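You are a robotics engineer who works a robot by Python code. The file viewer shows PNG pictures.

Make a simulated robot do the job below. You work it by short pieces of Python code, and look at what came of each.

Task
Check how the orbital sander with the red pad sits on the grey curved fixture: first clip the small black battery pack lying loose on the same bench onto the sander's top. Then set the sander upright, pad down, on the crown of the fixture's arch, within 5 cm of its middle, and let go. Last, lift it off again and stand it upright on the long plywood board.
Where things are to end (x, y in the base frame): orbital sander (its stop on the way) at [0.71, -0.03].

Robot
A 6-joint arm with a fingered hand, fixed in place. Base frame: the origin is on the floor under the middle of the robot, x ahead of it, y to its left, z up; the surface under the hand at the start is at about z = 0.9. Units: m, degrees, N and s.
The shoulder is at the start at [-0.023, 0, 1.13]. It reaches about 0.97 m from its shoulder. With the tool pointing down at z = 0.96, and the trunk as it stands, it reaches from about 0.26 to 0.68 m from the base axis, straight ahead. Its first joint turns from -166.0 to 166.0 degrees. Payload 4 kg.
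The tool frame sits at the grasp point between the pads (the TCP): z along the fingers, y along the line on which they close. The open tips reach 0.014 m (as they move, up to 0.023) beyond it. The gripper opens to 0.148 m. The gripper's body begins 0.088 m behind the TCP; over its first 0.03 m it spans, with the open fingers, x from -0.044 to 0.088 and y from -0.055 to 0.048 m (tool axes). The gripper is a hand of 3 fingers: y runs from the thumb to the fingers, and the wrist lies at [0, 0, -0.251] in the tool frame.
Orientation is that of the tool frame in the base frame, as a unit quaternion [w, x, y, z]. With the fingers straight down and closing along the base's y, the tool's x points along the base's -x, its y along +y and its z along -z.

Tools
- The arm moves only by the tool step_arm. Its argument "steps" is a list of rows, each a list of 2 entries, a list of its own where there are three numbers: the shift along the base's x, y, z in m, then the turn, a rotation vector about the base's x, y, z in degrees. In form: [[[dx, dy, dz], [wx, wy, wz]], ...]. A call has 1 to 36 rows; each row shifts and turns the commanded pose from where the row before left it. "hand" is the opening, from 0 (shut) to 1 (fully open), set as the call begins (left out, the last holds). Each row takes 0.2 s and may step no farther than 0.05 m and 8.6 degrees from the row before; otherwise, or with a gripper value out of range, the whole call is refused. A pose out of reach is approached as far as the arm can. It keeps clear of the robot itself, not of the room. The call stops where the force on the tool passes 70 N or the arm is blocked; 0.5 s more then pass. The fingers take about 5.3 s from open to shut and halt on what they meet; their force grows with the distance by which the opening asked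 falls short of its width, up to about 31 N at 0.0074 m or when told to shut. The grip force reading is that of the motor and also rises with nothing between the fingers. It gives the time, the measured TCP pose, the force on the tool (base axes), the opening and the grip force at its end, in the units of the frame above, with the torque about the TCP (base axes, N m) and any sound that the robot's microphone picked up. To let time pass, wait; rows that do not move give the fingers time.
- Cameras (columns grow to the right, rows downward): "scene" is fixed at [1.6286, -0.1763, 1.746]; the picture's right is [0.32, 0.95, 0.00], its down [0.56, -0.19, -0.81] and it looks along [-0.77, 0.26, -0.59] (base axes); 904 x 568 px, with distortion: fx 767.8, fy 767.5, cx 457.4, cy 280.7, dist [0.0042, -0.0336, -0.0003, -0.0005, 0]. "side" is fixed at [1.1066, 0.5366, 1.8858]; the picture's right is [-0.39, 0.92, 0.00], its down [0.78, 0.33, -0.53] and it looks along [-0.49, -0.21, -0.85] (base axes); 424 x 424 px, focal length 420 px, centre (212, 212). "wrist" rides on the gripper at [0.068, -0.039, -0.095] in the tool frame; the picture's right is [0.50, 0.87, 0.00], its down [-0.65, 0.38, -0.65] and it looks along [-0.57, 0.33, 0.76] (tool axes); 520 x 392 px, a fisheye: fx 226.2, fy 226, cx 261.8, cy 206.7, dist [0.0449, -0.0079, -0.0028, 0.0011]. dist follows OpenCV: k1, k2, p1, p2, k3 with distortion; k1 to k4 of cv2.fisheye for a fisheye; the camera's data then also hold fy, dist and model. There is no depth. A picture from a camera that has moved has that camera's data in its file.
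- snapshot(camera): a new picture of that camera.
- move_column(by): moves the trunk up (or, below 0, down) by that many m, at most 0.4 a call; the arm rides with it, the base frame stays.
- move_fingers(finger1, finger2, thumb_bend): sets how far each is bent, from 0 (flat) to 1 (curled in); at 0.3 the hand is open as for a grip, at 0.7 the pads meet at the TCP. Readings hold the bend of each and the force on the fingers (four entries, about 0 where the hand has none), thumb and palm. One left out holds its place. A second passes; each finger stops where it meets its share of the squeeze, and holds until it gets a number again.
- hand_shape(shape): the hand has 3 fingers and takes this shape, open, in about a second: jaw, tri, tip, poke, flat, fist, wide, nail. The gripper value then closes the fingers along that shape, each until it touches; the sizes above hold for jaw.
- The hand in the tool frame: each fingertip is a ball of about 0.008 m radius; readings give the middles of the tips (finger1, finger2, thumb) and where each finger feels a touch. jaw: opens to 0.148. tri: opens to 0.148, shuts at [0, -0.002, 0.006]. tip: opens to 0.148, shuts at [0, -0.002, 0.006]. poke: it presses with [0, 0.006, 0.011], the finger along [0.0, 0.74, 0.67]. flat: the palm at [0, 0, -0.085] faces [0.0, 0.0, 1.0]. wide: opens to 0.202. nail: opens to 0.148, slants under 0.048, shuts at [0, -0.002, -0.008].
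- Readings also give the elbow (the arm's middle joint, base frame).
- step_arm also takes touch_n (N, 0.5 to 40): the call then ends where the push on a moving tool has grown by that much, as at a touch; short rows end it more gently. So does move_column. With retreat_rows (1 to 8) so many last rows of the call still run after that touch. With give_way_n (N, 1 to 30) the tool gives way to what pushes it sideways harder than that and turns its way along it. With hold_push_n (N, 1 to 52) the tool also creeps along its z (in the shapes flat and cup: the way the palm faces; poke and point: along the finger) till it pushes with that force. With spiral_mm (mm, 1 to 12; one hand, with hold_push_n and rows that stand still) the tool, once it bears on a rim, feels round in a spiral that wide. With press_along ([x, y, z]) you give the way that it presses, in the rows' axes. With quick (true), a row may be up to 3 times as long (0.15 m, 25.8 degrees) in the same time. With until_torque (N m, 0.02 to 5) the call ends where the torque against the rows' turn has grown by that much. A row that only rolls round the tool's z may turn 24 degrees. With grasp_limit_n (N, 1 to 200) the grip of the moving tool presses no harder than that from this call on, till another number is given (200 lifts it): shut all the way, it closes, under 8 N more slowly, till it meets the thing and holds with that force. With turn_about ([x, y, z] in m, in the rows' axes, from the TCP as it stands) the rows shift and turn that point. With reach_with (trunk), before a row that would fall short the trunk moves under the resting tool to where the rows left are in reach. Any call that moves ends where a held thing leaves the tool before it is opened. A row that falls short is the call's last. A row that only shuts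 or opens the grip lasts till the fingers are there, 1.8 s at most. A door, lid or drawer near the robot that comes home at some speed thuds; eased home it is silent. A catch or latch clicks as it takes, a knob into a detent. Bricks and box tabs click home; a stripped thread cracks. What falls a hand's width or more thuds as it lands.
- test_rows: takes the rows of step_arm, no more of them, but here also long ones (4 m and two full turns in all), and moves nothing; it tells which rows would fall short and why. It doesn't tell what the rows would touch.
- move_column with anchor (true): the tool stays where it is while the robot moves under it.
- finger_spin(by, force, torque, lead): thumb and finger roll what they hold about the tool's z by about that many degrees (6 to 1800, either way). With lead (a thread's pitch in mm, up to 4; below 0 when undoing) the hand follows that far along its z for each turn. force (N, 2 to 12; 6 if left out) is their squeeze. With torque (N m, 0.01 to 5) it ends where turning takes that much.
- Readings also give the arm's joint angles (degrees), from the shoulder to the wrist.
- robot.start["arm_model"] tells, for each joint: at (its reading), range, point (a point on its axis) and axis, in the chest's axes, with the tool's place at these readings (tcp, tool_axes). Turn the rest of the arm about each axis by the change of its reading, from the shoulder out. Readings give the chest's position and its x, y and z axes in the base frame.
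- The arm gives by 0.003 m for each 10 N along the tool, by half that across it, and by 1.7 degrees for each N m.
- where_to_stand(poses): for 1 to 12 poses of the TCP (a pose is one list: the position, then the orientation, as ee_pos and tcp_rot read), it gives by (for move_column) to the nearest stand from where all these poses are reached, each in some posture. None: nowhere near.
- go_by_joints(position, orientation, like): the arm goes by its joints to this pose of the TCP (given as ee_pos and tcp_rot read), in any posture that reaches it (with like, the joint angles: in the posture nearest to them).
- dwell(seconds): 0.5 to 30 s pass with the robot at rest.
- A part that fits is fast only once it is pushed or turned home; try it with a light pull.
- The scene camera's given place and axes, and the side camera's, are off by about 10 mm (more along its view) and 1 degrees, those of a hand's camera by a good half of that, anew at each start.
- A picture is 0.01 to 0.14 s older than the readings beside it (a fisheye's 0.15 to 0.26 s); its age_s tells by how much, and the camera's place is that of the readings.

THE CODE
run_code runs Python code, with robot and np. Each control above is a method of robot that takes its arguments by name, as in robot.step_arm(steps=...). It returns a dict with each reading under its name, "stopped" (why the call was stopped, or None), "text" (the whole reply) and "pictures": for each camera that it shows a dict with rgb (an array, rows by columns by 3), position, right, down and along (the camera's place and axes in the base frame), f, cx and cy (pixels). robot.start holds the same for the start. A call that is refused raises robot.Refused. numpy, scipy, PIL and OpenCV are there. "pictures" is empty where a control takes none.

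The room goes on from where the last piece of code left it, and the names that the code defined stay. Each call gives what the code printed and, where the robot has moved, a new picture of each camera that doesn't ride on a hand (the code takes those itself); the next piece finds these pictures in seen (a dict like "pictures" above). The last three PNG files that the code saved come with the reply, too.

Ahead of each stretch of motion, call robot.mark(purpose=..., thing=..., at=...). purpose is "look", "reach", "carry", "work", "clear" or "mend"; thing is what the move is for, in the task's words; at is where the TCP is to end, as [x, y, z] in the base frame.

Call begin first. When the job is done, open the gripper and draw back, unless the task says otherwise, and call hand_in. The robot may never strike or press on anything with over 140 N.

Request:
begin()

```text
The code runs in /workdir/runs/start0.
clock: 0.0
ee_pos: [0.3112, 0.2858, 1.2361]
tcp_rot: [0.0, -0.001, 1.0, 0.0]
wrist_force: [0.8, -0.6, 0.1]
moment: [0.03, -0.01, 0.02]
opening: 0.1478
grip_force: 0.0
shape: jaw
bend: [0.3, 0.3, 0.3]
finger forces: [0.1, 0.1, 0.0, 0.0, 0.0, 0.1]
fingertips: [[0.071, 0.0411, 0.0059], [-0.0707, 0.0408, 0.0065], [-0.0006, -0.0819, 0.0061]]
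joint angles: [-44.9, 2.9, 0.0, 89.4, -5.2, 82.5, -44.6]
elbow: [0.0644, 0.04, 1.4951]
trunk travel left (down, up): [-0.279, 0.038]
chest position: [-0.0528, -0.0005, 1.1326]
chest axes: [[0.9918, 0.0004, -0.1276], [-0.0004, 1.0, 0.0], [0.1276, 0.0, 0.9918]]
at 0 s; pictures: scene, side
```

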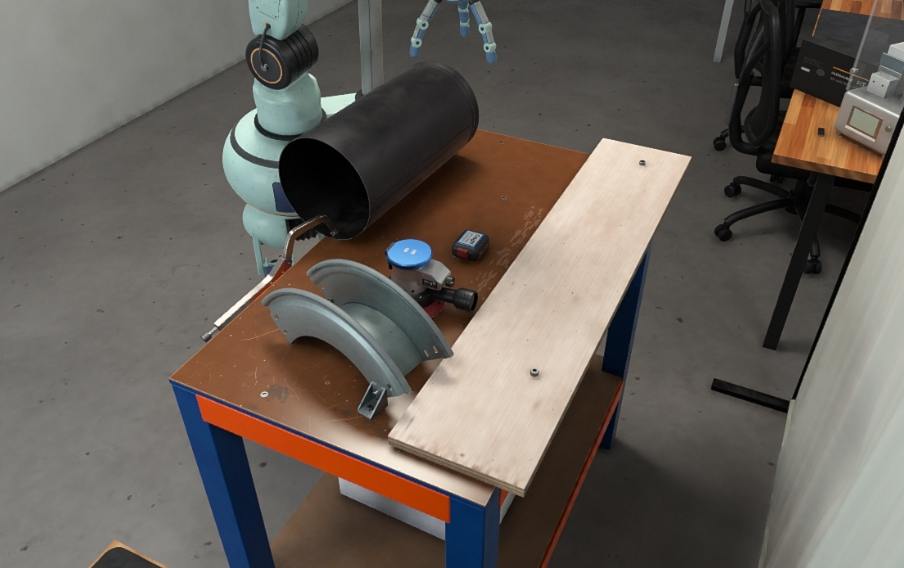

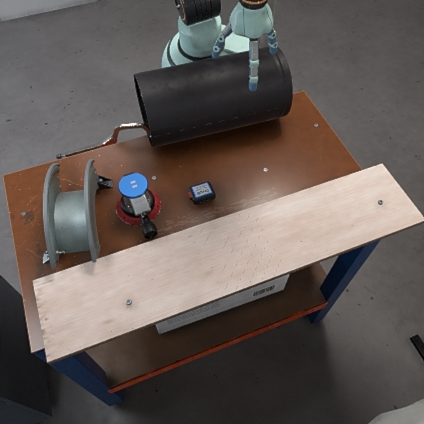

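```python
from PIL import Image
import cv2
print(robot.start.keys())
P=robot.start['pictures']
for k,v in P.items(): print(k,{a:b for a,b in v.items() if a!='rgb'})
print(robot.start['arm_model'])
def crop(p,box,s,name):
    im=Image.fromarray(p['rgb']).crop(box); im=im.resize((im.width*s,im.height*s),Image.BICUBIC); im.save(name)
crop(P['scene'],(360,210,510,340),7,'a.png')
crop(P['side'],(100,155,230,250),8,'b.png')
crop(P['scene'],(240,220,500,440),4,'c.png')
```

```text
dict_keys(['stopped', 'text', 'clock', 'ee_pos', 'tcp_rot', 'wrist_force', 'moment', 'opening', 'grip_force', 'shape', 'bend', 'finger forces', 'fingertips', 'joint angles', 'elbow', 'trunk travel left (down, up)', 'chest position', 'chest axes', 'pictures', 'arm_model'])
scene {'position': array([ 1.6286, -0.1763,  1.746 ]), 'right': array([0.3182, 0.948 , 0.    ]), 'down': array([ 0.5583, -0.1874, -0.8082]), 'along': array([-0.7662,  0.2572, -0.5889]), 'f': 767.8, 'cx': 457.4, 'cy': 280.7, 'fy': 767.5, 'dist': array([ 0.0042, -0.0336, -0.0003, -0.0005,  0.    ]), 'model': 'radial', 'age_s': 0.105}
wrist {'position': array([0.2451, 0.2467, 1.3309]), 'right': array([-5.005e-01,  8.658e-01, -5.000e-04]), 'down': array([0.6548, 0.3789, 0.6541]), 'along': array([ 0.5664,  0.327 , -0.7564]), 'f': 226.2, 'cx': 261.8, 'cy': 206.7, 'fy': 226.0, 'dist': array([ 0.0449, -0.0079, -0.0028,  0.0011]), 'model': 'fisheye', 'age_s': 0.197}
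side {'position': array([1.1066, 0.5366, 1.8858]), 'right': array([-0.3929,  0.9196,  0.    ]), 'down': array([ 0.7787,  0.3327, -0.532 ]), 'along': array([-0.4892, -0.209 , -0.8468]), 'f': 420.2, 'cx': 212.0, 'cy': 212.0, 'age_s': 0.1}
{'at': [-44.94, 2.94, 0.0, 89.36, -5.24, 82.5, -44.62], 'range': [[-164.0, 164.0], [-84.0, 118.0], [0.0, 0.0], [2.0, 147.0], [-164.0, 164.0], [-115.0, 115.0], [-172.0, 172.0]], 'point': [[0.03, 0.0, -0.1675], [0.03, 0.0, 0.0], [0.0341, 0.0041, 0.1122], [0.0705, 0.0404, 0.372], [0.1498, 0.1195, 0.4055], [0.316, 0.2854, 0.3961], [0.325, 0.2854, 0.3267]], 'axis': [[0.0, 0.0, -1.0], [-0.7063, 0.7079, 0.0], [0.0, 0.0, 0.0], [-0.7063, 0.7079, 0.0], [0.7073, 0.7057, -0.04], [-0.7059, 0.7024, -0.0912], [0.1282, 0.0001, -0.9917]], 'slides': [False, False, False, False, False, False, False], 'tcp': [0.3481, 0.2854, 0.1475], 'tool_axes': [[-0.9917, -0.0001, -0.1282], [-0.0001, 1.0, 0.0001], [0.1282, 0.0001, -0.9917]]}
at 0 s; pictures: a.png, b.png, c.png
```

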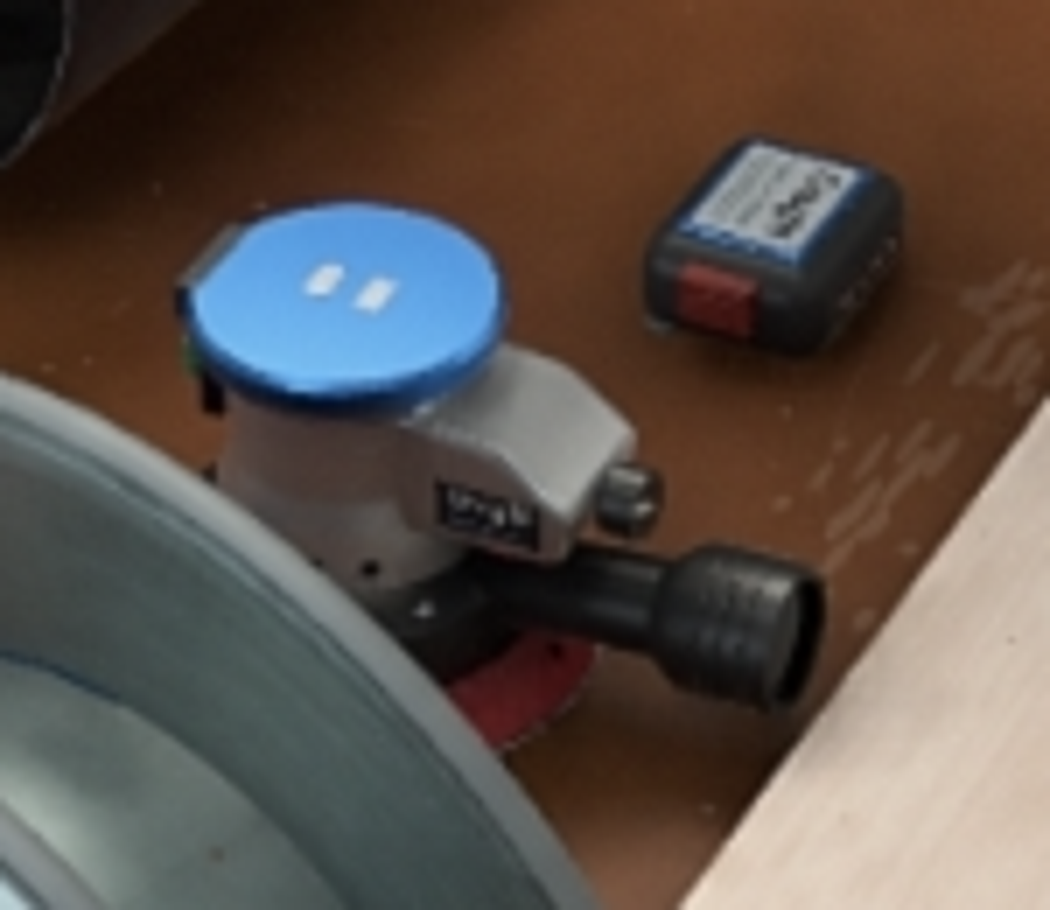

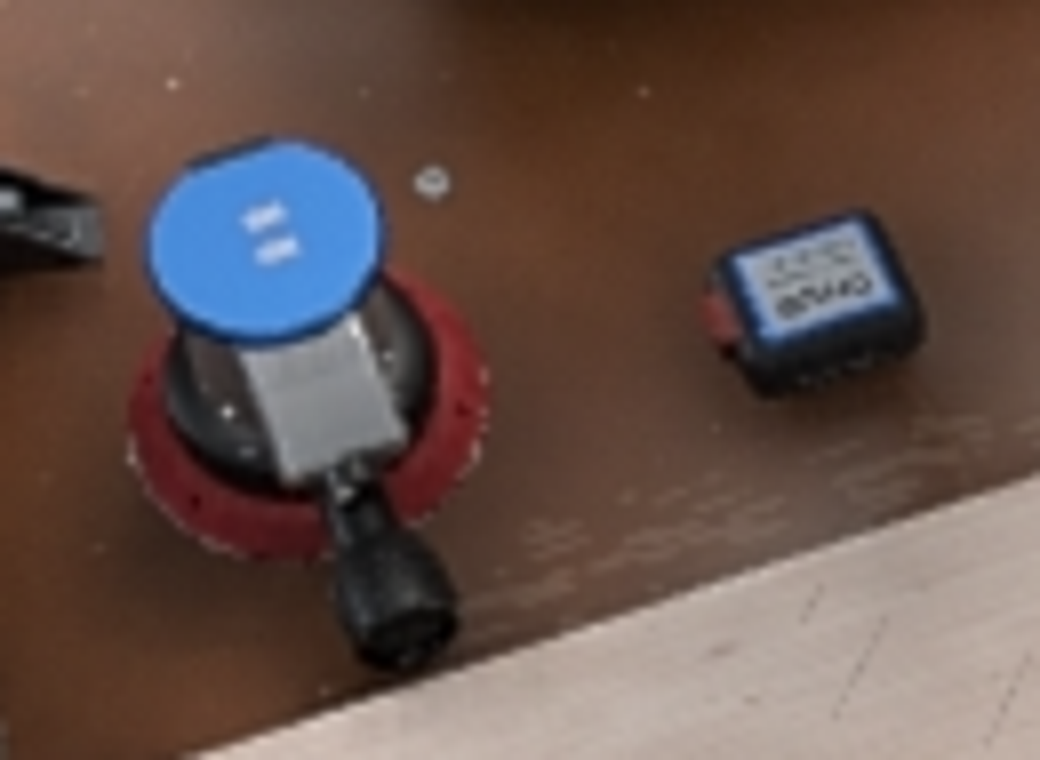

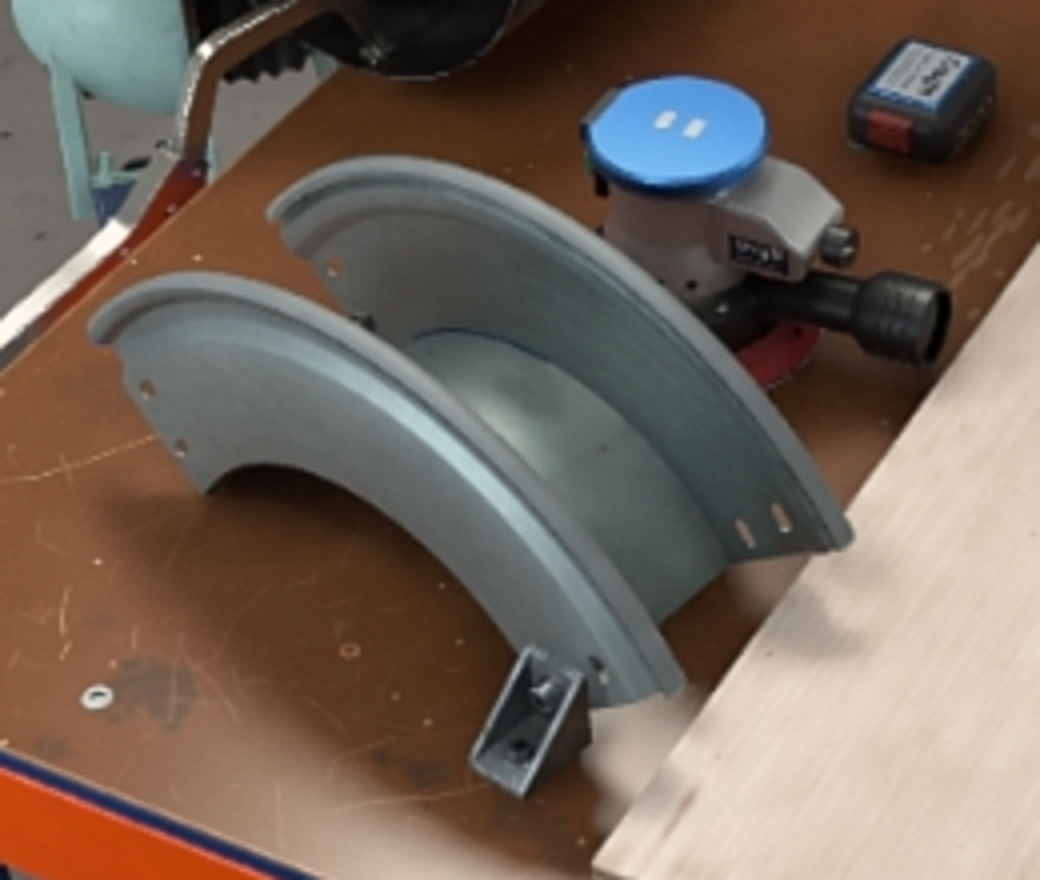

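```python
from scipy.spatial.transform import Rotation as R
def K(p): return np.array([[p['f'],0,p['cx']],[0,p.get('fy',p['f']),p['cy']],[0,0,1.]])
def ray(p,u,v):
    pt=np.array([[[u,v]]],float)
    if p.get('model')=='fisheye': n=cv2.fisheye.undistortPoints(pt,K(p),np.array(p['dist'],float))[0,0]
    elif 'dist' in p: n=cv2.undistortPoints(pt,K(p),np.array(p['dist'],float))[0,0]
    else: n=np.array([(u-p['cx'])/p['f'],(v-p['cy'])/p['f']])
    d=n[0]*np.array(p['right'])+n[1]*np.array(p['down'])+np.array(p['along'])
    return np.array(p['position']),d/np.linalg.norm(d)
def proj(p,X):
    X=np.atleast_2d(np.array(X,float))-p['position']
    c=np.stack([X@p['right'],X@p['down'],X@p['along']],1)
    if p.get('model')=='fisheye': o=cv2.fisheye.projectPoints(c[:,None,:],np.zeros(3),np.zeros(3),K(p),np.array(p['dist'],float))[0]
    else: o=cv2.projectPoints(c,np.zeros(3),np.zeros(3),K(p),np.array(p.get('dist',np.zeros(5)),float))[0]
    return o.reshape(-1,2)
def onz(p,u,v,z):
    o,d=ray(p,u,v); return o+d*(z-o[2])/d[2]
def tri(*obs):
    A=np.zeros((3,3));b=np.zeros(3);rs=[ray(*o) for o in obs]
    for o,d in rs:
        M=np.eye(3)-np.outer(d,d);A+=M;b+=M@o
    X=np.linalg.solve(A,b)
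    return X,[np.linalg.norm(np.cross(X-o,d)) for o,d in rs]
np.set_printoptions(precision=4,suppress=True)
S,D=P['scene'],P['side']
a=lambda x,y:(S,360+(x+.5)/7-.5,210+(y+.5)/7-.5)
b=lambda x,y:(D,100+(x+.5)/8-.5,155+(y+.5)/8-.5)
for n,o1,o2 in [('c1',a(325,280),b(263,215)),('c2',a(377,294),b(277,250)),('label',a(775,200),b(808,278)),('red',a(717,295),b(718,318)),('lab1',a(752,143),b(852,222)),('lab2',a(858,170),b(889,293)),('lab3',a(797,258),b(781,330)),('lab4',a(692,222),b(740,257)),
 ('bolt1',(S,534.5,372),(D,129,302)),('bolt2',(S,642,162),(D,381,202.5)),('boardc',(S,691,156),(D,426,217)),('boardc2',(S,603,139),(D,382,164)),('boardc3',(S,388,437),(D,33,280)),('boardc4',(S,525,490),(D,47,361)),('bench',(S,169,378),(D,4,175)),('washer',(S,503.5,197.5),(D,265,170)),('washer2',(S,264,394),(D,23,213))]:
    print(n,*tri(o1,o2))
crop(D,(20,140,130,280),7,'a.png')
crop(P['wrist'],(0,0,520,392),2,'b.png')
```

```text
c1 [0.5911 0.0902 1.0215] [np.float64(0.012356195264337327), np.float64(0.012356195264337164)]
c2 [0.6011 0.1007 1.0214] [np.float64(0.012715423188449067), np.float64(0.012715423188449166)]
label [0.5015 0.2392 0.9571] [np.float64(0.014996251864170225), np.float64(0.014996251864170161)]
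red [0.5226 0.215  0.9459] [np.float64(0.014081241374091495), np.float64(0.01408124137409167)]
lab1 [0.4731 0.243  0.9567] [np.float64(0.015625086517622615), np.float64(0.015625086517622698)]
lab2 [0.495  0.2661 0.9565] [np.float64(0.016039463650926608), np.float64(0.01603946365092681)]
lab3 [0.5217 0.2381 0.9518] [np.float64(0.014681091933840075), np.float64(0.014681091933839914)]
lab4 [0.503  0.2146 0.9566] [np.float64(0.014252707936251854), np.float64(0.0142527079362517)]
bolt1 [0.8578 0.2152 0.9433] [np.float64(0.010959090547733039), np.float64(0.010959090547732895)]
bolt2 [0.351  0.6937 0.9644] [np.float64(0.022052336778699787), np.float64(0.022052336778699774)]
boardc [0.3539 0.8114 0.9642] [np.float64(0.018558618708260484), np.float64(0.01855861870826061)]
boardc2 [0.211  0.6722 0.9568] [np.float64(0.02262698045963626), np.float64(0.022626980459636063)]
boardc3 [ 0.901  -0.0286  0.9325] [np.float64(0.007308158353694465), np.float64(0.00730815835369473)]
boardc4 [1.0479 0.1169 0.9355] [np.float64(0.0063452448218651305), np.float64(0.0063452448218652)]
bench [ 0.6567 -0.3183  0.9113] [np.float64(0.009057295255690016), np.float64(0.009057295255690012)]
washer [0.3454 0.3715 0.9316] [np.float64(0.019567494644527412), np.float64(0.019567494644527495)]
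washer2 [ 0.7451 -0.1822  0.9172] [np.float64(0.008557046221357589), np.float64(0.008557046221357612)]
at 0 s; pictures: a.png, b.png
```

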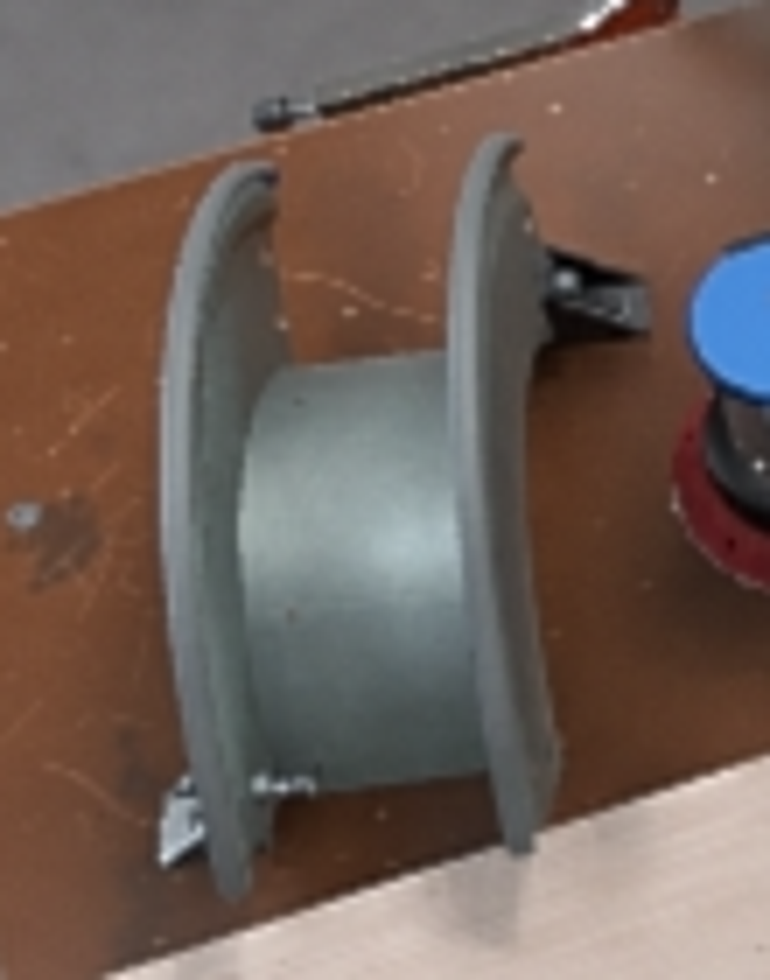

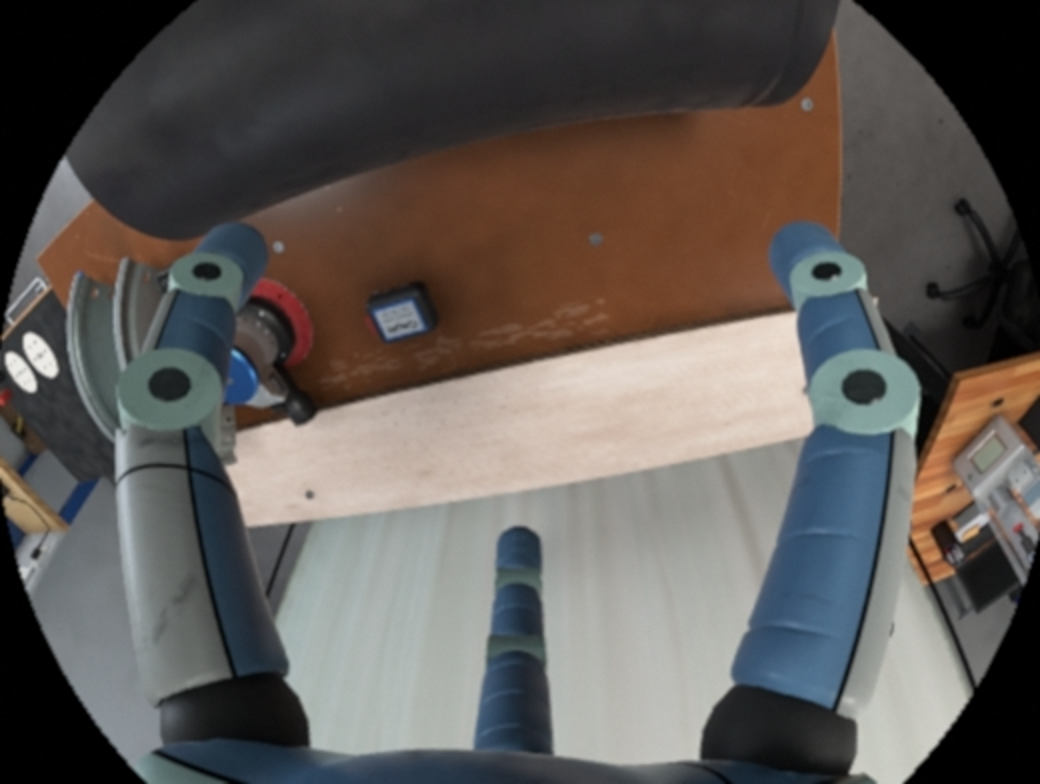

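```python
def avg(cam,n=6):
    ps=[robot.snapshot(camera=cam)['pictures'][cam] for _ in range(n)]
    p=dict(ps[-1]); p['rgb']=np.mean([q['rgb'].astype(float) for q in ps],0).round().astype(np.uint8); return p
S0,D0,W0=avg('scene'),avg('side'),avg('wrist')
def Rq(q): return R.from_quat([q[1],q[2],q[3],q[0]])
st=robot.start
tips=np.array(st['ee_pos'])+Rq(st['tcp_rot']).apply(np.array(st['fingertips']))
print(tips)
for p in (S0,D0,W0): print(proj(p,tips))
from PIL import ImageDraw
def view(p,box,s,name=None,pts=None,lines=None,grid=10,gam=1):
    rgb=(255*(p['rgb']/255.)**gam).astype(np.uint8)
    im=Image.fromarray(rgb).crop(box); im=im.resize((im.width*s,im.height*s),Image.BICUBIC)
    d=ImageDraw.Draw(im)
    T=lambda u,v:((u-box[0]+.5)*s,(v-box[1]+.5)*s)
    if grid:
        for u in range(-(-box[0]//grid)*grid,box[2],grid):
            x=T(u,0)[0]; d.line([x,0,x,8],fill='yellow'); d.text((x+2,8),str(u),fill='yellow')
        for v in range(-(-box[1]//grid)*grid,box[3],grid):
            y=T(0,v)[1]; d.line([0,y,8,y],fill='yellow'); d.text((10,y-4),str(v),fill='yellow')
    if pts is not None:
        for u,v in pts:
            x,y=T(u,v); d.line([x-5,y,x+5,y],fill='lime'); d.line([x,y-5,x,y+5],fill='lime')
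    for L in (lines or []):
        d.line([T(*q) for q in L],fill='lime')
    if name: im.save(name)
    return im
view(S0,(395,0,515,80),8,'a.png',proj(S0,tips))
view(D0,(195,10,295,110),8,'b.png',proj(D0,tips))
view(W0,(60,30,460,300),3,'c.png',proj(W0,tips),grid=20)
```

```text
[[0.2401 0.3268 1.2302]
 [0.3818 0.3267 1.2296]
 [0.312  0.2039 1.23  ]]
[[475.3637  48.577 ]
 [501.697   74.5021]
 [425.5022  68.7779]]
[[272.5795  49.423 ]
 [252.4219  86.4328]
 [214.5964  54.2236]]
[[401.1921 131.5087]
 [262.93   272.2577]
 [125.174  132.2532]]
at 0 s; pictures: a.png, b.png, c.png
```

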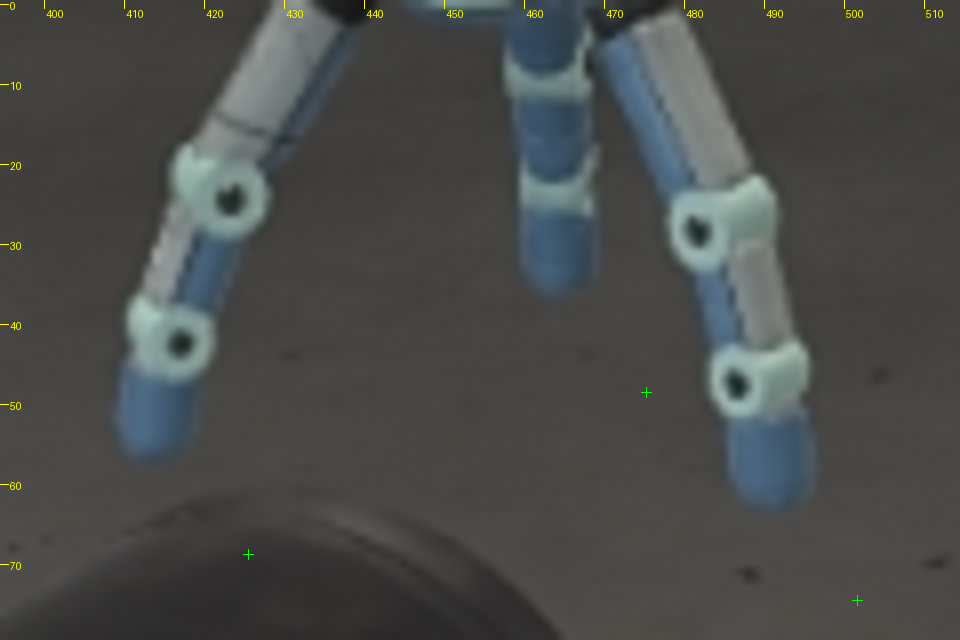

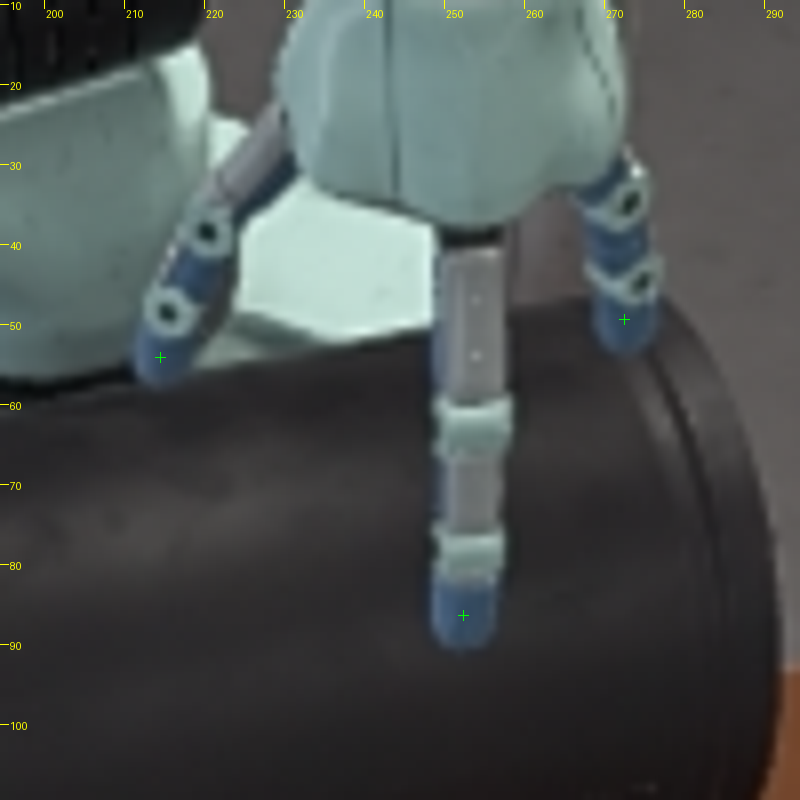

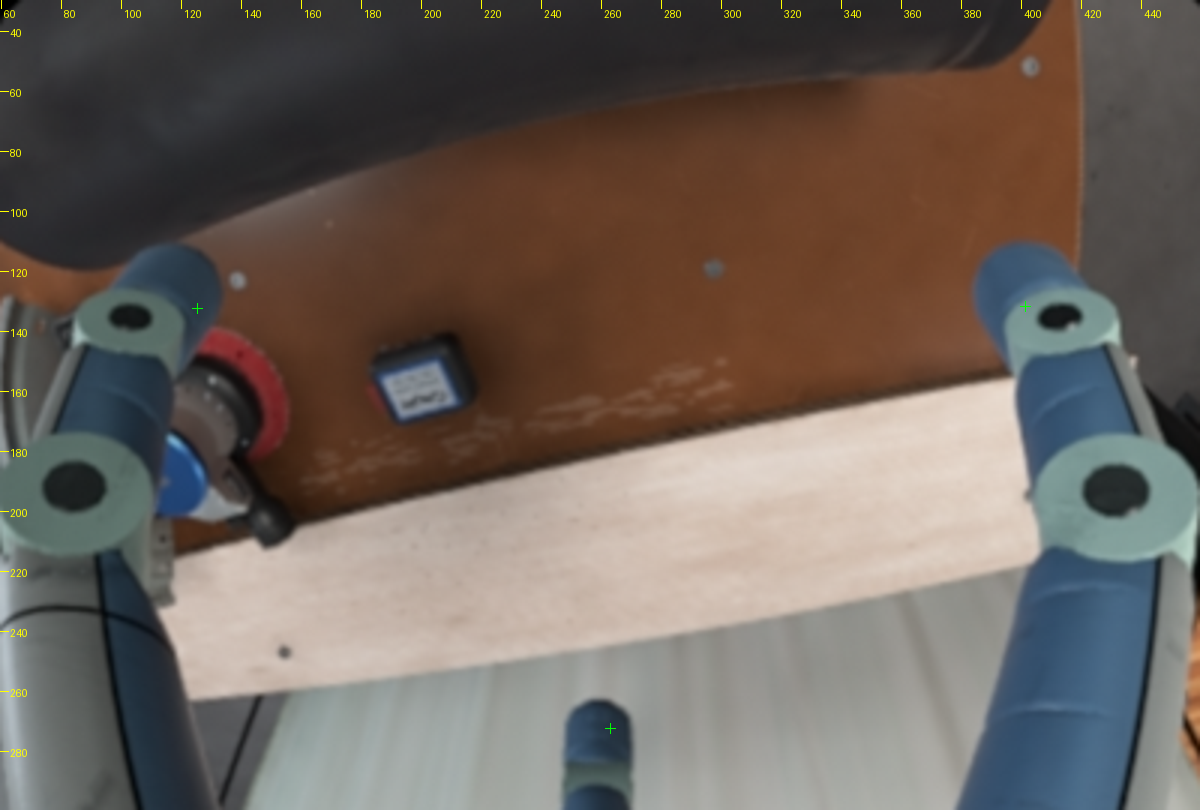

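```python
def sheet(items,name,r=9,s=12,cols=5):
    W=2*r*s; rows=-(-len(items)//cols)
    out=Image.new('RGB',(cols*(W+4),rows*(W+4)))
    for i,(n,p,u,v) in enumerate(items):
        ui,vi=int(round(u)),int(round(v))
        im=view(p,(ui-r,vi-r,ui+r,vi+r),s,pts=[(u,v)],grid=5)
        ImageDraw.Draw(im).text((W-110,W-14),f'{n} {u:.1f},{v:.1f}',fill='cyan')
        out.paste(im,((i%cols)*(W+4),(i//cols)*(W+4)))
    out.save(name)
print(proj(S0,onz(D0,316,125,.9))-[11,17],proj(S0,onz(D0,153.5,177.5,.9))-[11,17])
sheet([('bolt1',S0,534.5,372),('bolt1',D0,129,302),('bolt1',W0,154.5,247),('bolt2',S0,642,162),('bolt2',D0,381,202.5),
('w1',S0,503.5,197.5),('w1',D0,265,170),('w1',W0,297.5,119),('w2',S0,264,394),('w2',D0,23,213),
('w3',S0,501,142),('w3',D0,316,125),('w3',W0,403,51.7),('w4',D0,153.5,177.5),('w4',W0,138.8,123),
('bc',S0,603,139),('bc',D0,382,164),('bc3',S0,388,437),('bc3',D0,33,280),('bc4',S0,525,490),('bc4',D0,47,361),('be',S0,169,378),('be',D0,4,175),('be',W0,19,129)],'a.png')
view(S0,(375,220,500,325),9,'b.png')
view(W0,(170,130,230,180),14,'c.png')
```

```text
[[499.8934 143.2463]] [[388.1305 264.2025]]
at 0 s; pictures: a.png, b.png, c.png
```

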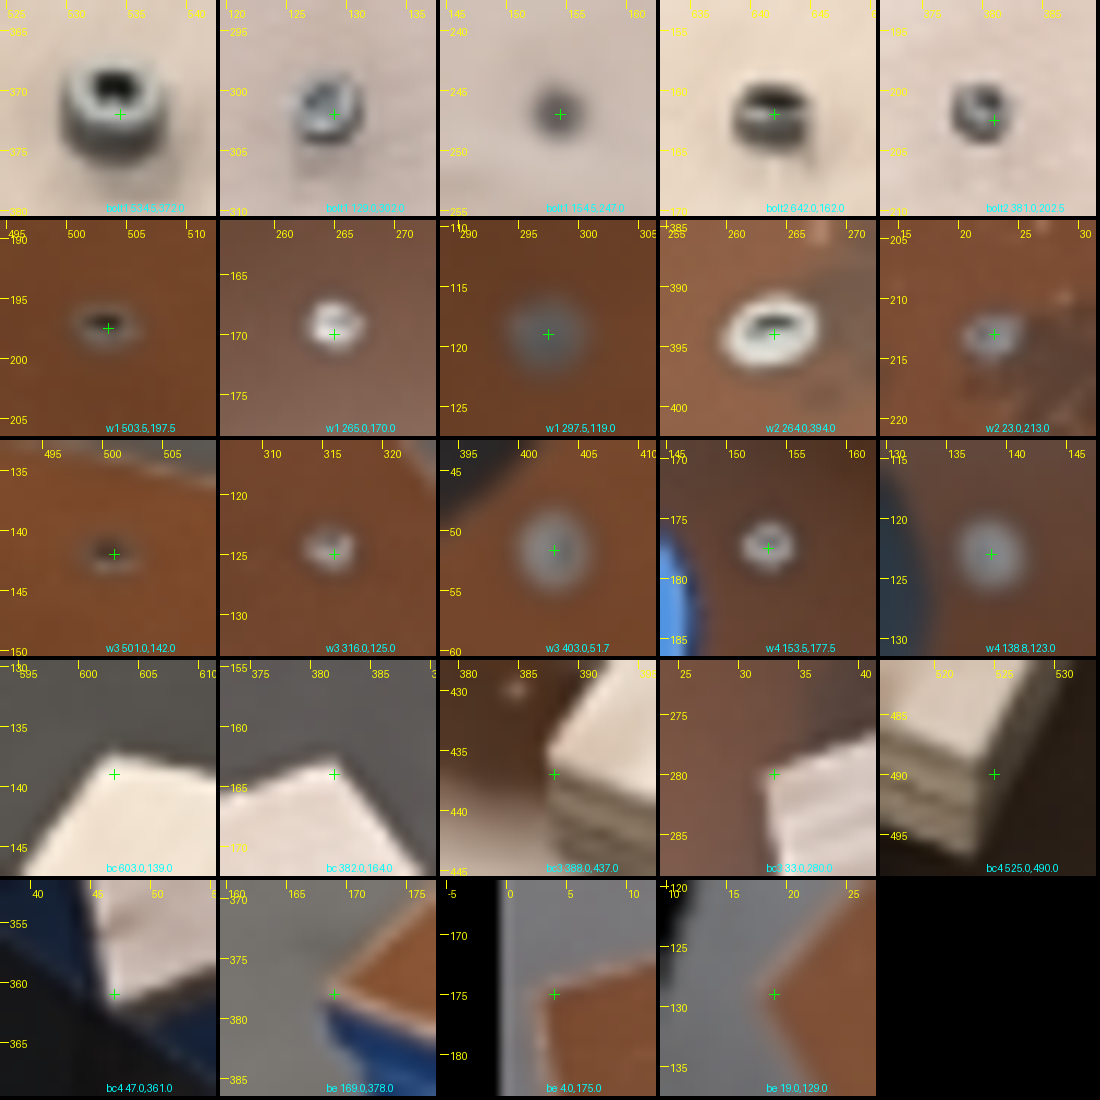

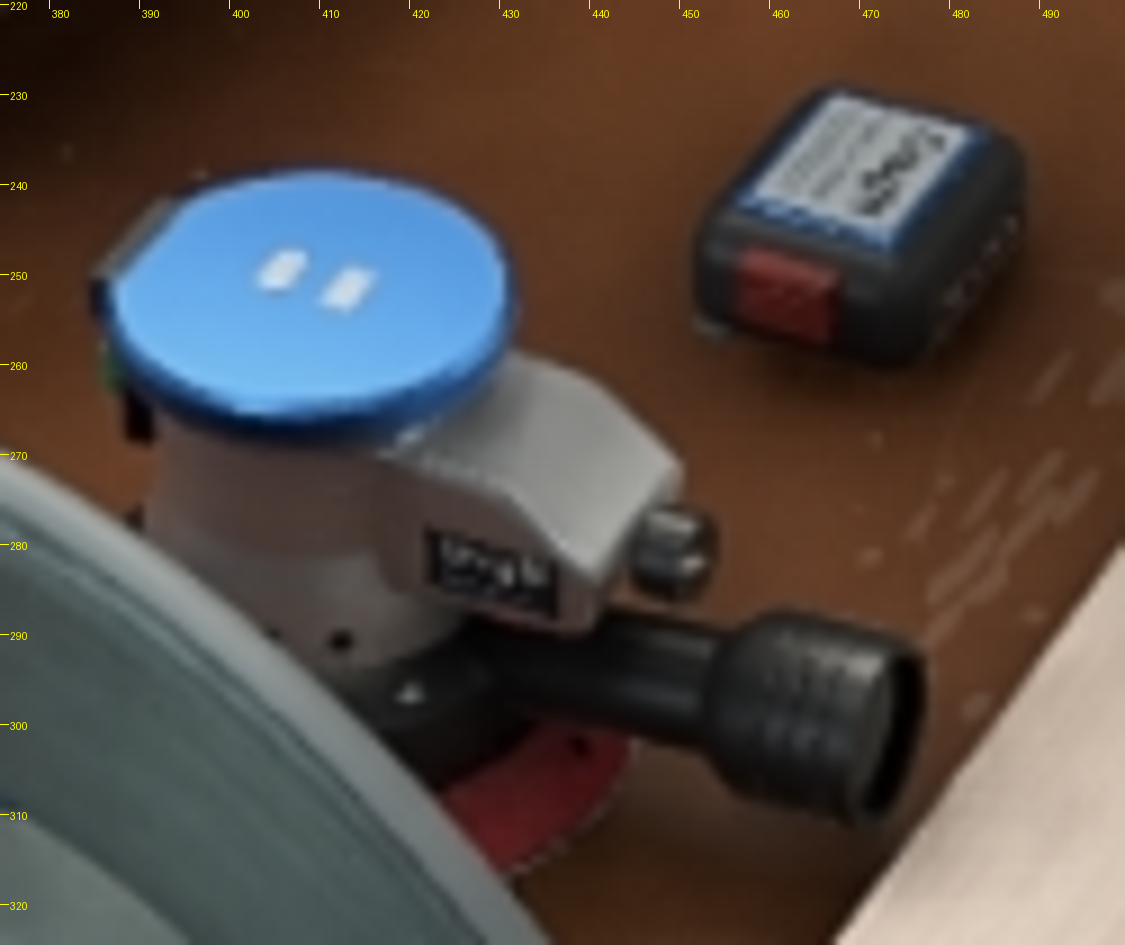

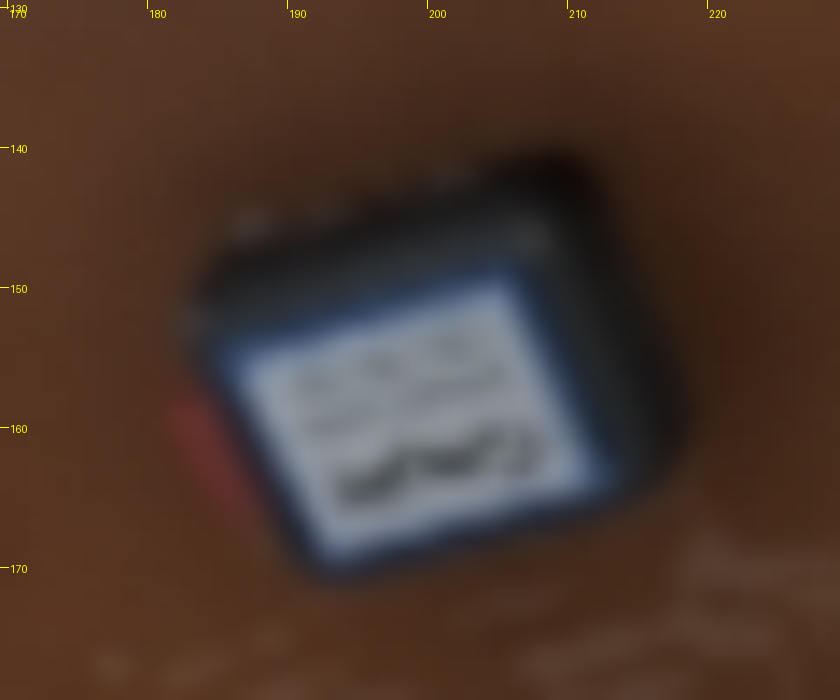

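```python
from scipy.optimize import least_squares
S0['cam']='scene';D0['cam']='side';W0['cam']='wrist'
CAL={k:np.zeros(6) for k in('scene','side','wrist')}
def cor(p,cal=None):
    c=(cal or CAL)[p['cam']]
    M=np.stack([p['right'],p['down'],p['along']],1)
    U,_,Vt=np.linalg.svd(M);M=U@Vt
    q=dict(p); q['position']=p['position']+M@c[:3]
    M2=M@R.from_rotvec(c[3:]).as_matrix()
    q['right'],q['down'],q['along']=M2.T
    return q
OBS=[('bolt1',S0,534,370.1,.4),('bolt1',D0,128.5,301,.5),('bolt1',W0,154.0,247.7,.7),('bolt2',S0,641.9,161,.4),('bolt2',D0,380.3,201.3,.5),
('w1',S0,503.3,197.4,.3),('w1',D0,265.1,169.3,.3),('w1',W0,297.5,119,.3),('w2',S0,263.7,393.6,.3),('w2',D0,22.8,213.1,.3),
('w3',S0,500.6,142,.3),('w3',D0,315.7,124.6,.3),('w3',W0,403,51.7,.3),('w4',D0,153.5,177.3,.3),('w4',W0,138.9,123.1,.3),
('bc',S0,602.2,137.4,.6),('bc',D0,381.7,162.7,.6),('bc3',S0,387.2,435.8,.6),('bc3',D0,32,280,.6),('bc4',S0,523.3,488.7,.6),('bc4',D0,46.7,361.9,.6),('be',S0,168,377.7,.7),('be',D0,2.4,174.5,.7),('be',W0,17.4,128.6,.8),
('c1',S0,405.8,249.5,.3),('c2',S0,413.2,251.6,.3),('c1',D0,132.4,181.4,.3),('c2',D0,134.2,185.8,.3),
('l1',S0,467,229.8,.5),('l2',S0,482.5,233.8,.5),('l3',S0,473.5,245.6,.7),('l4',S0,457.8,241.2,.7),
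('l1',W0,205.4,149.5,.4),('l2',W0,212,163.7,.4),('l3',W0,192.8,169.6,.4),('l4',W0,186.4,155.4,.4),
('l1',D0,206.1,182.3,.5),('l2',D0,210.8,191.3,.5),('l3',D0,197.2,196,.5),('l4',D0,192,186.7,.5),
('f1',S0,464.2,31.9,.5),('f2',S0,490.9,57.7,.5),('f3',S0,413.8,52.2,.5),
('f1',D0,272.5,49.6,.5),('f2',D0,252.5,86.5,.5),('f3',D0,214.8,53.9,.5),
('f1',W0,400.5,126.5,1.5),('f2',W0,259,273.3,1),('f3',W0,116.5,127,1.5)]
KNOWN={'f1':tips[0],'f2':tips[1],'f3':tips[2]}
PLANES=[['w1','w2','w3','w4','be'],['bc','bc3','bc4'],['bolt1','bolt2'],['l1','l2','l3','l4'],['c1','c2']]
ZK={}
def BA(verbose=True):
    global CAL,PT
    names=sorted({o[0] for o in OBS}-set(KNOWN))
    X0=[tri(*[(cor(o[1]),o[2],o[3]) for o in OBS if o[0]==n])[0] for n in names]
    cams=['scene','side','wrist']
    def un(x):
        cal={k:x[6*i:6*i+6] for i,k in enumerate(cams)}
        pt=dict(KNOWN); pt.update({n:x[18+3*i:21+3*i] for i,n in enumerate(names)}); return cal,pt
    def f(x):
        cal,pt=un(x); r=[]; cc={}
        for n,p,u,v,s in OBS:
            if id(p) not in cc: cc[id(p)]=cor(p,cal)
            r+=list((proj(cc[id(p)],pt[n])[0]-[u,v])/s)
        for k in cams:
            w=.55 if k=='wrist' else 1
            r+=list(cal[k][:3]/(np.array([.007,.007,.012])*w))+list(cal[k][3:]/(np.radians(.7)*w))
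        for pl in PLANES:
            z=np.array([pt[n][2] for n in pl]); r+=list((z-z.mean())/.0007)
        for n,(z,s) in ZK.items(): r.append((pt[n][2]-z)/s)
        return np.array(r)
    s=least_squares(f,np.r_[np.concatenate([CAL[k] for k in cams]),np.concatenate(X0)],x_scale=.01,loss='soft_l1',f_scale=2)
    CAL,PT=un(s.x)
    sd=np.sqrt(np.diag(np.linalg.inv(s.jac.T@s.jac)))
    if verbose:
        print('cost',s.cost)
        for k in cams: print(k,CAL[k][:3],np.degrees(CAL[k][3:]))
        for i,n in enumerate(names): print(n,PT[n],sd[18+3*i:21+3*i])
        for i,o in enumerate(OBS):
            e=s.fun[2*i:2*i+2]
            if np.abs(e).max()>2: print('res',o[0],o[1]['cam'],e*o[4])
BA()
```

```text
cost 11.301096430310842
scene [ 0.0051 -0.0061  0.0022] [-1.3551  0.4984  0.4646]
side [-0.0036  0.0032  0.0007] [ 0.1333  0.3508 -0.455 ]
wrist [0.0037 0.0015 0.0043] [ 0.1563 -0.2225 -0.2171]
bc [0.1875 0.6917 0.9177] [0.0034 0.0026 0.0023]
bc3 [ 0.9058 -0.025   0.9177] [0.0034 0.0026 0.0023]
bc4 [1.0529 0.1209 0.9176] [0.0037 0.0026 0.0023]
be [ 0.664  -0.3138  0.9012] [0.0031 0.0034 0.002 ]
bolt1 [0.8601 0.2203 0.9255] [0.0029 0.0019 0.0022]
bolt2 [0.3323 0.7133 0.9256] [0.0028 0.0026 0.0023]
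c1 [0.594  0.0965 1.0038] [0.002  0.0014 0.0016]
c2 [0.6039 0.1068 1.0036] [0.002  0.0014 0.0016]
l1 [0.4709 0.251  0.9323] [0.0015 0.0011 0.0017]
l2 [0.494  0.2749 0.9325] [0.0016 0.0012 0.0017]
l3 [0.5258 0.2449 0.9329] [0.0018 0.0013 0.0018]
l4 [0.5014 0.221  0.9325] [0.0017 0.0012 0.0018]
w1 [0.3366 0.3813 0.9012] [0.0014 0.0011 0.0018]
w2 [ 0.7485 -0.1778  0.9013] [0.0029 0.0028 0.002 ]
w3 [0.1007 0.4698 0.9015] [0.0022 0.0015 0.0019]
w4 [0.4958 0.0943 0.9013] [0.0017 0.0015 0.0019]
at 0 s; pictures: none, as the robot has not moved
```

```python
Sc,Dc,Wc=cor(S0),cor(D0),cor(W0)
def circ(c,r,n=48): t=np.linspace(0,2*np.pi,n); return np.array(c)+np.c_[r*np.cos(t),r*np.sin(t),0*t]
def dirv(a): return np.array([np.cos(np.radians(a)),np.sin(np.radians(a)),0])
def rect(c,a,L,Wd): return np.array([np.array(c)+i*L/2*dirv(a)+j*Wd/2*dirv(a+90) for i,j in[(1,1),(1,-1),(-1,-1),(-1,1),(1,1)]])
cap=(PT['c1']+PT['c2'])/2; bat=np.mean([PT['l%d'%i] for i in(1,2,3,4)],0); print(cap,bat)
M=[circ(cap-[0,0,.004],.039),circ([cap[0],cap[1],.912],.0625),rect(bat-[0,0,.008],136,.066,.05),rect([bat[0],bat[1],.908],136,.066,.05)]
view(S0,(375,220,500,325),8,'a.png',lines=[proj(Sc,m) for m in M],gam=.7)
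view(D0,(105,165,225,245),9,'b.png',lines=[proj(Dc,m) for m in M],gam=.7)
c=lambda x,y:(Sc,240+(x+.5)/4-.5,220+(y+.5)/4-.5)
e=lambda x,y:(Dc,20+(x+.5)/7-.5,140+(y+.5)/7-.5)
E={}
for n,o1,o2 in[('far_near',c(270,213),e(512,138)),('far_far',c(850,540),e(523,852)),('near_near',c(90,332),e(263,168)),('near_far',c(680,690),e(235,900)),('spot',c(604,448),e(291,613)),('nozzle',(Sc,473.5,301),(Dc,150.5,234)),('inlet',(Sc,450.5,281.5),(Dc,143,216))]:
    E[n],r=tri(o1,o2); print(n,E[n],r)
view(W0,(90,115,230,220),8,'c.png',lines=[proj(Wc,m) for m in M],gam=.7)
```

```text
[0.599  0.1016 1.0037] [0.498  0.2479 0.9325]
far_near [ 0.544  -0.0666  0.959 ] [np.float64(0.0003736585415727832), np.float64(0.0003736585415727333)]
far_far [0.8125 0.1037 0.9524] [np.float64(0.0005662197525345236), np.float64(0.0005662197525346468)]
near_near [ 0.5958 -0.1508  0.956 ] [np.float64(4.5292549119964315e-05), np.float64(4.529254911999715e-05)]
near_far [0.8665 0.0213 0.951 ] [np.float64(0.00037183597454346355), np.float64(0.00037183597454361957)]
spot [0.7888 0.0135 1.0094] [np.float64(0.005025502226261736), np.float64(0.005025502226261516)]
nozzle [0.6823 0.1867 0.9352] [np.float64(0.00017787866279185587), np.float64(0.0001778786627917922)]
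inlet [0.6563 0.1551 0.9655] [np.float64(0.00031325236096001364), np.float64(0.00031325236096027765)]
at 0 s; pictures: a.png, b.png, c.png
```

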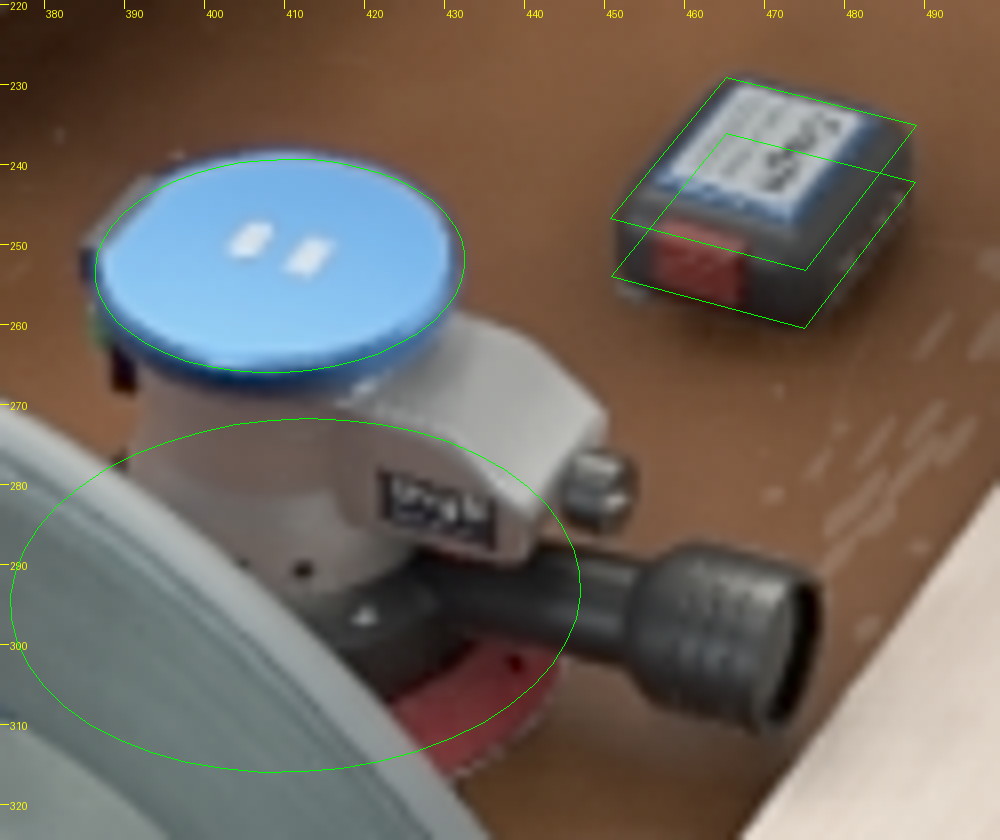

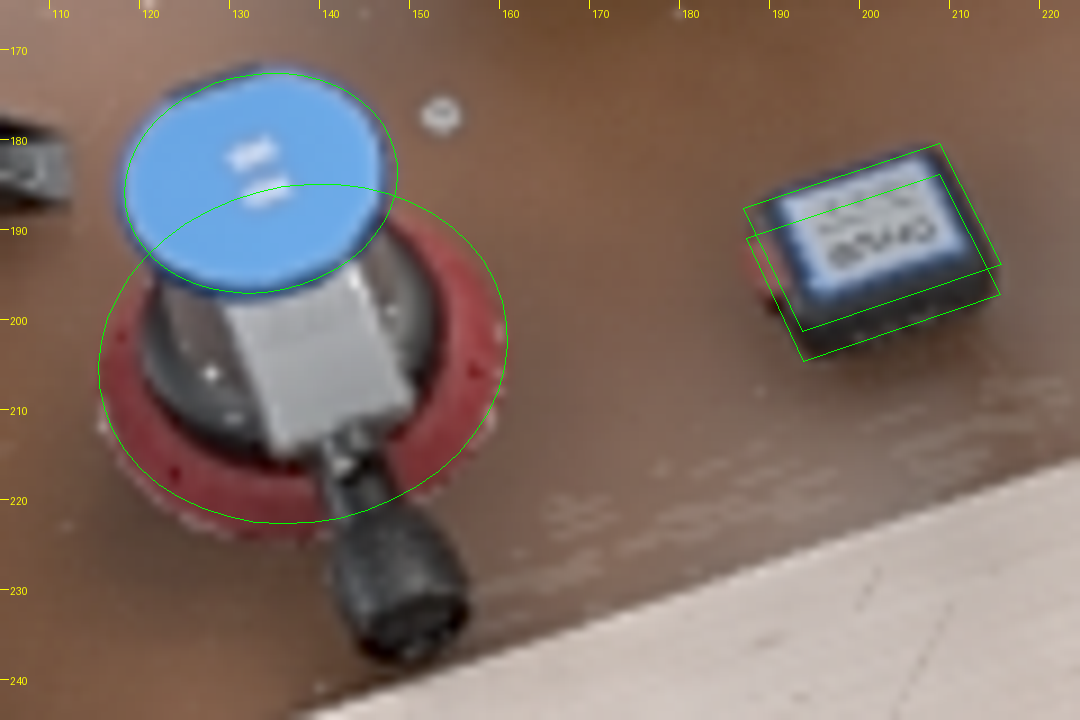

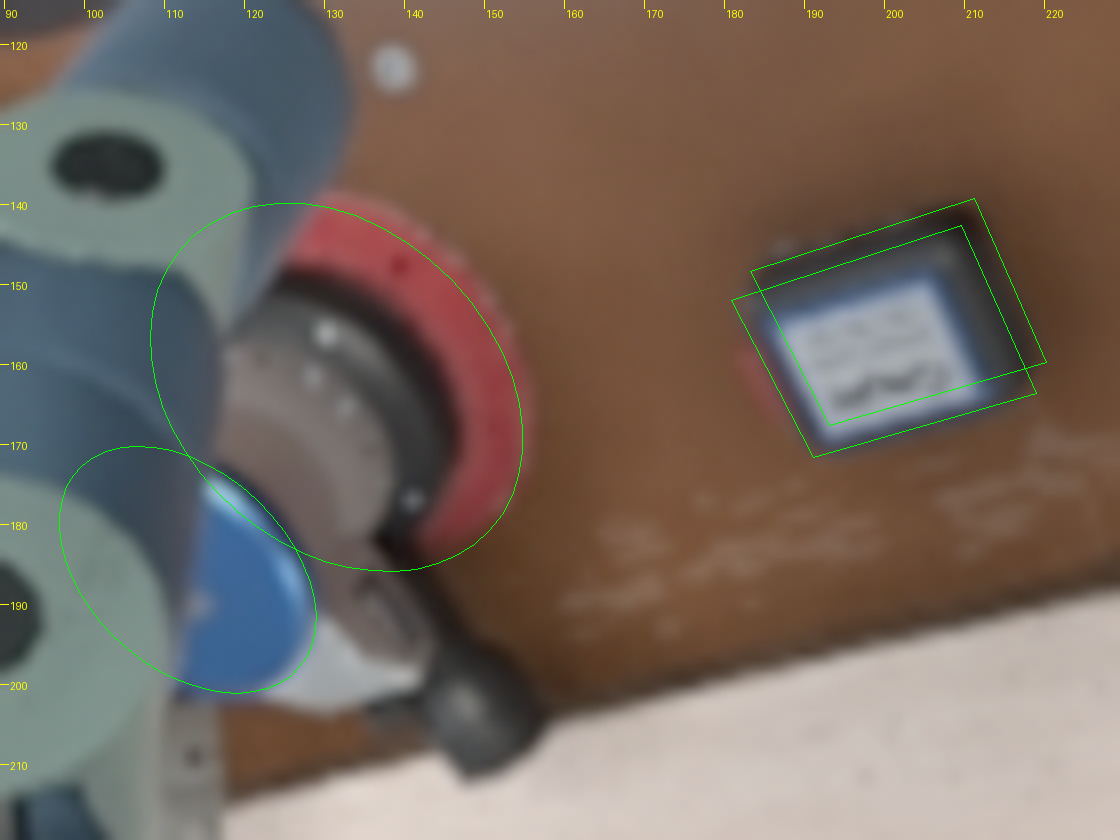

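```python
fc=(E['far_near']+E['far_far']+E['near_near']+E['near_far'])/4; fa=32.4
def arc(off,ztop,Rr,half=58,s0=0):
    t=np.radians(np.linspace(-half,half,40))
    return np.array([[fc[0],fc[1],ztop-Rr]+off*dirv(fa+90)+(s0+Rr*np.sin(k))*dirv(fa)+[0,0,Rr*np.cos(k)] for k in t])
def onpl(o,off):
    o,d=ray(*o); n=dirv(fa+90); X=o+d*((fc+off*n-o)@n)/(d@n); return np.array([(X-fc)@dirv(fa),X[2]])
for off,pts in[(.0493,[(300,175),(380,155),(450,163),(520,189),(600,236),(680,303),(750,380),(800,447),(845,515)]),(-.0493,[(120,293),(190,272),(260,281),(330,310),(400,355),(480,425),(560,512),(620,592),(675,672)])]:
    Q=np.array([onpl(c(*q),off) for q in pts])
    s=least_squares(lambda x:np.hypot(Q[:,0]-x[0],Q[:,1]-x[1])-x[2],[0,.85,.19]); print(s.x,s.x[1]+s.x[2],s.fun)
def ori(ydeg,tilt=0,tdir=0):
    y=dirv(ydeg);z=np.array([0,0,-1.]);r=R.from_matrix(np.c_[np.cross(y,z),y,z])
    return R.from_rotvec(np.radians(tilt)*dirv(tdir-90))*r
def qw(r): q=r.as_quat(); return [q[3],q[0],q[1],q[2]]
print(ori(-44,20,0).apply([0,0,1]))
for t in(0,10,15,20,25):
    print(t,robot.where_to_stand(poses=[[.715,-.033,1.14]+qw(ori(-44,t,0))])['text'])
    print(t,robot.where_to_stand(poses=[[.695,-.013,1.14]+qw(ori(136,t,0))])['text'])
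```

```text
[-0.0011  0.8471  0.1959] 1.0429672303977287 [ 0.0005 -0.0009 -0.0002  0.0002  0.0008  0.0004 -0.0006 -0.0009  0.0007]
[-0.0023  0.8519  0.1909] 1.0427935390633434 [-0.0005 -0.0005  0.0007  0.0012  0.0008 -0.0008 -0.0015 -0.0016  0.0022]
[ 0.342   0.     -0.9397]
0 by: None
0 by: None
10 by: None
10 by: None
15 by: None
15 by: None
20 by: None
20 by: 0.0
25 by: 0.0
25 by: 0.0
at 0 s; pictures: scene, side
```

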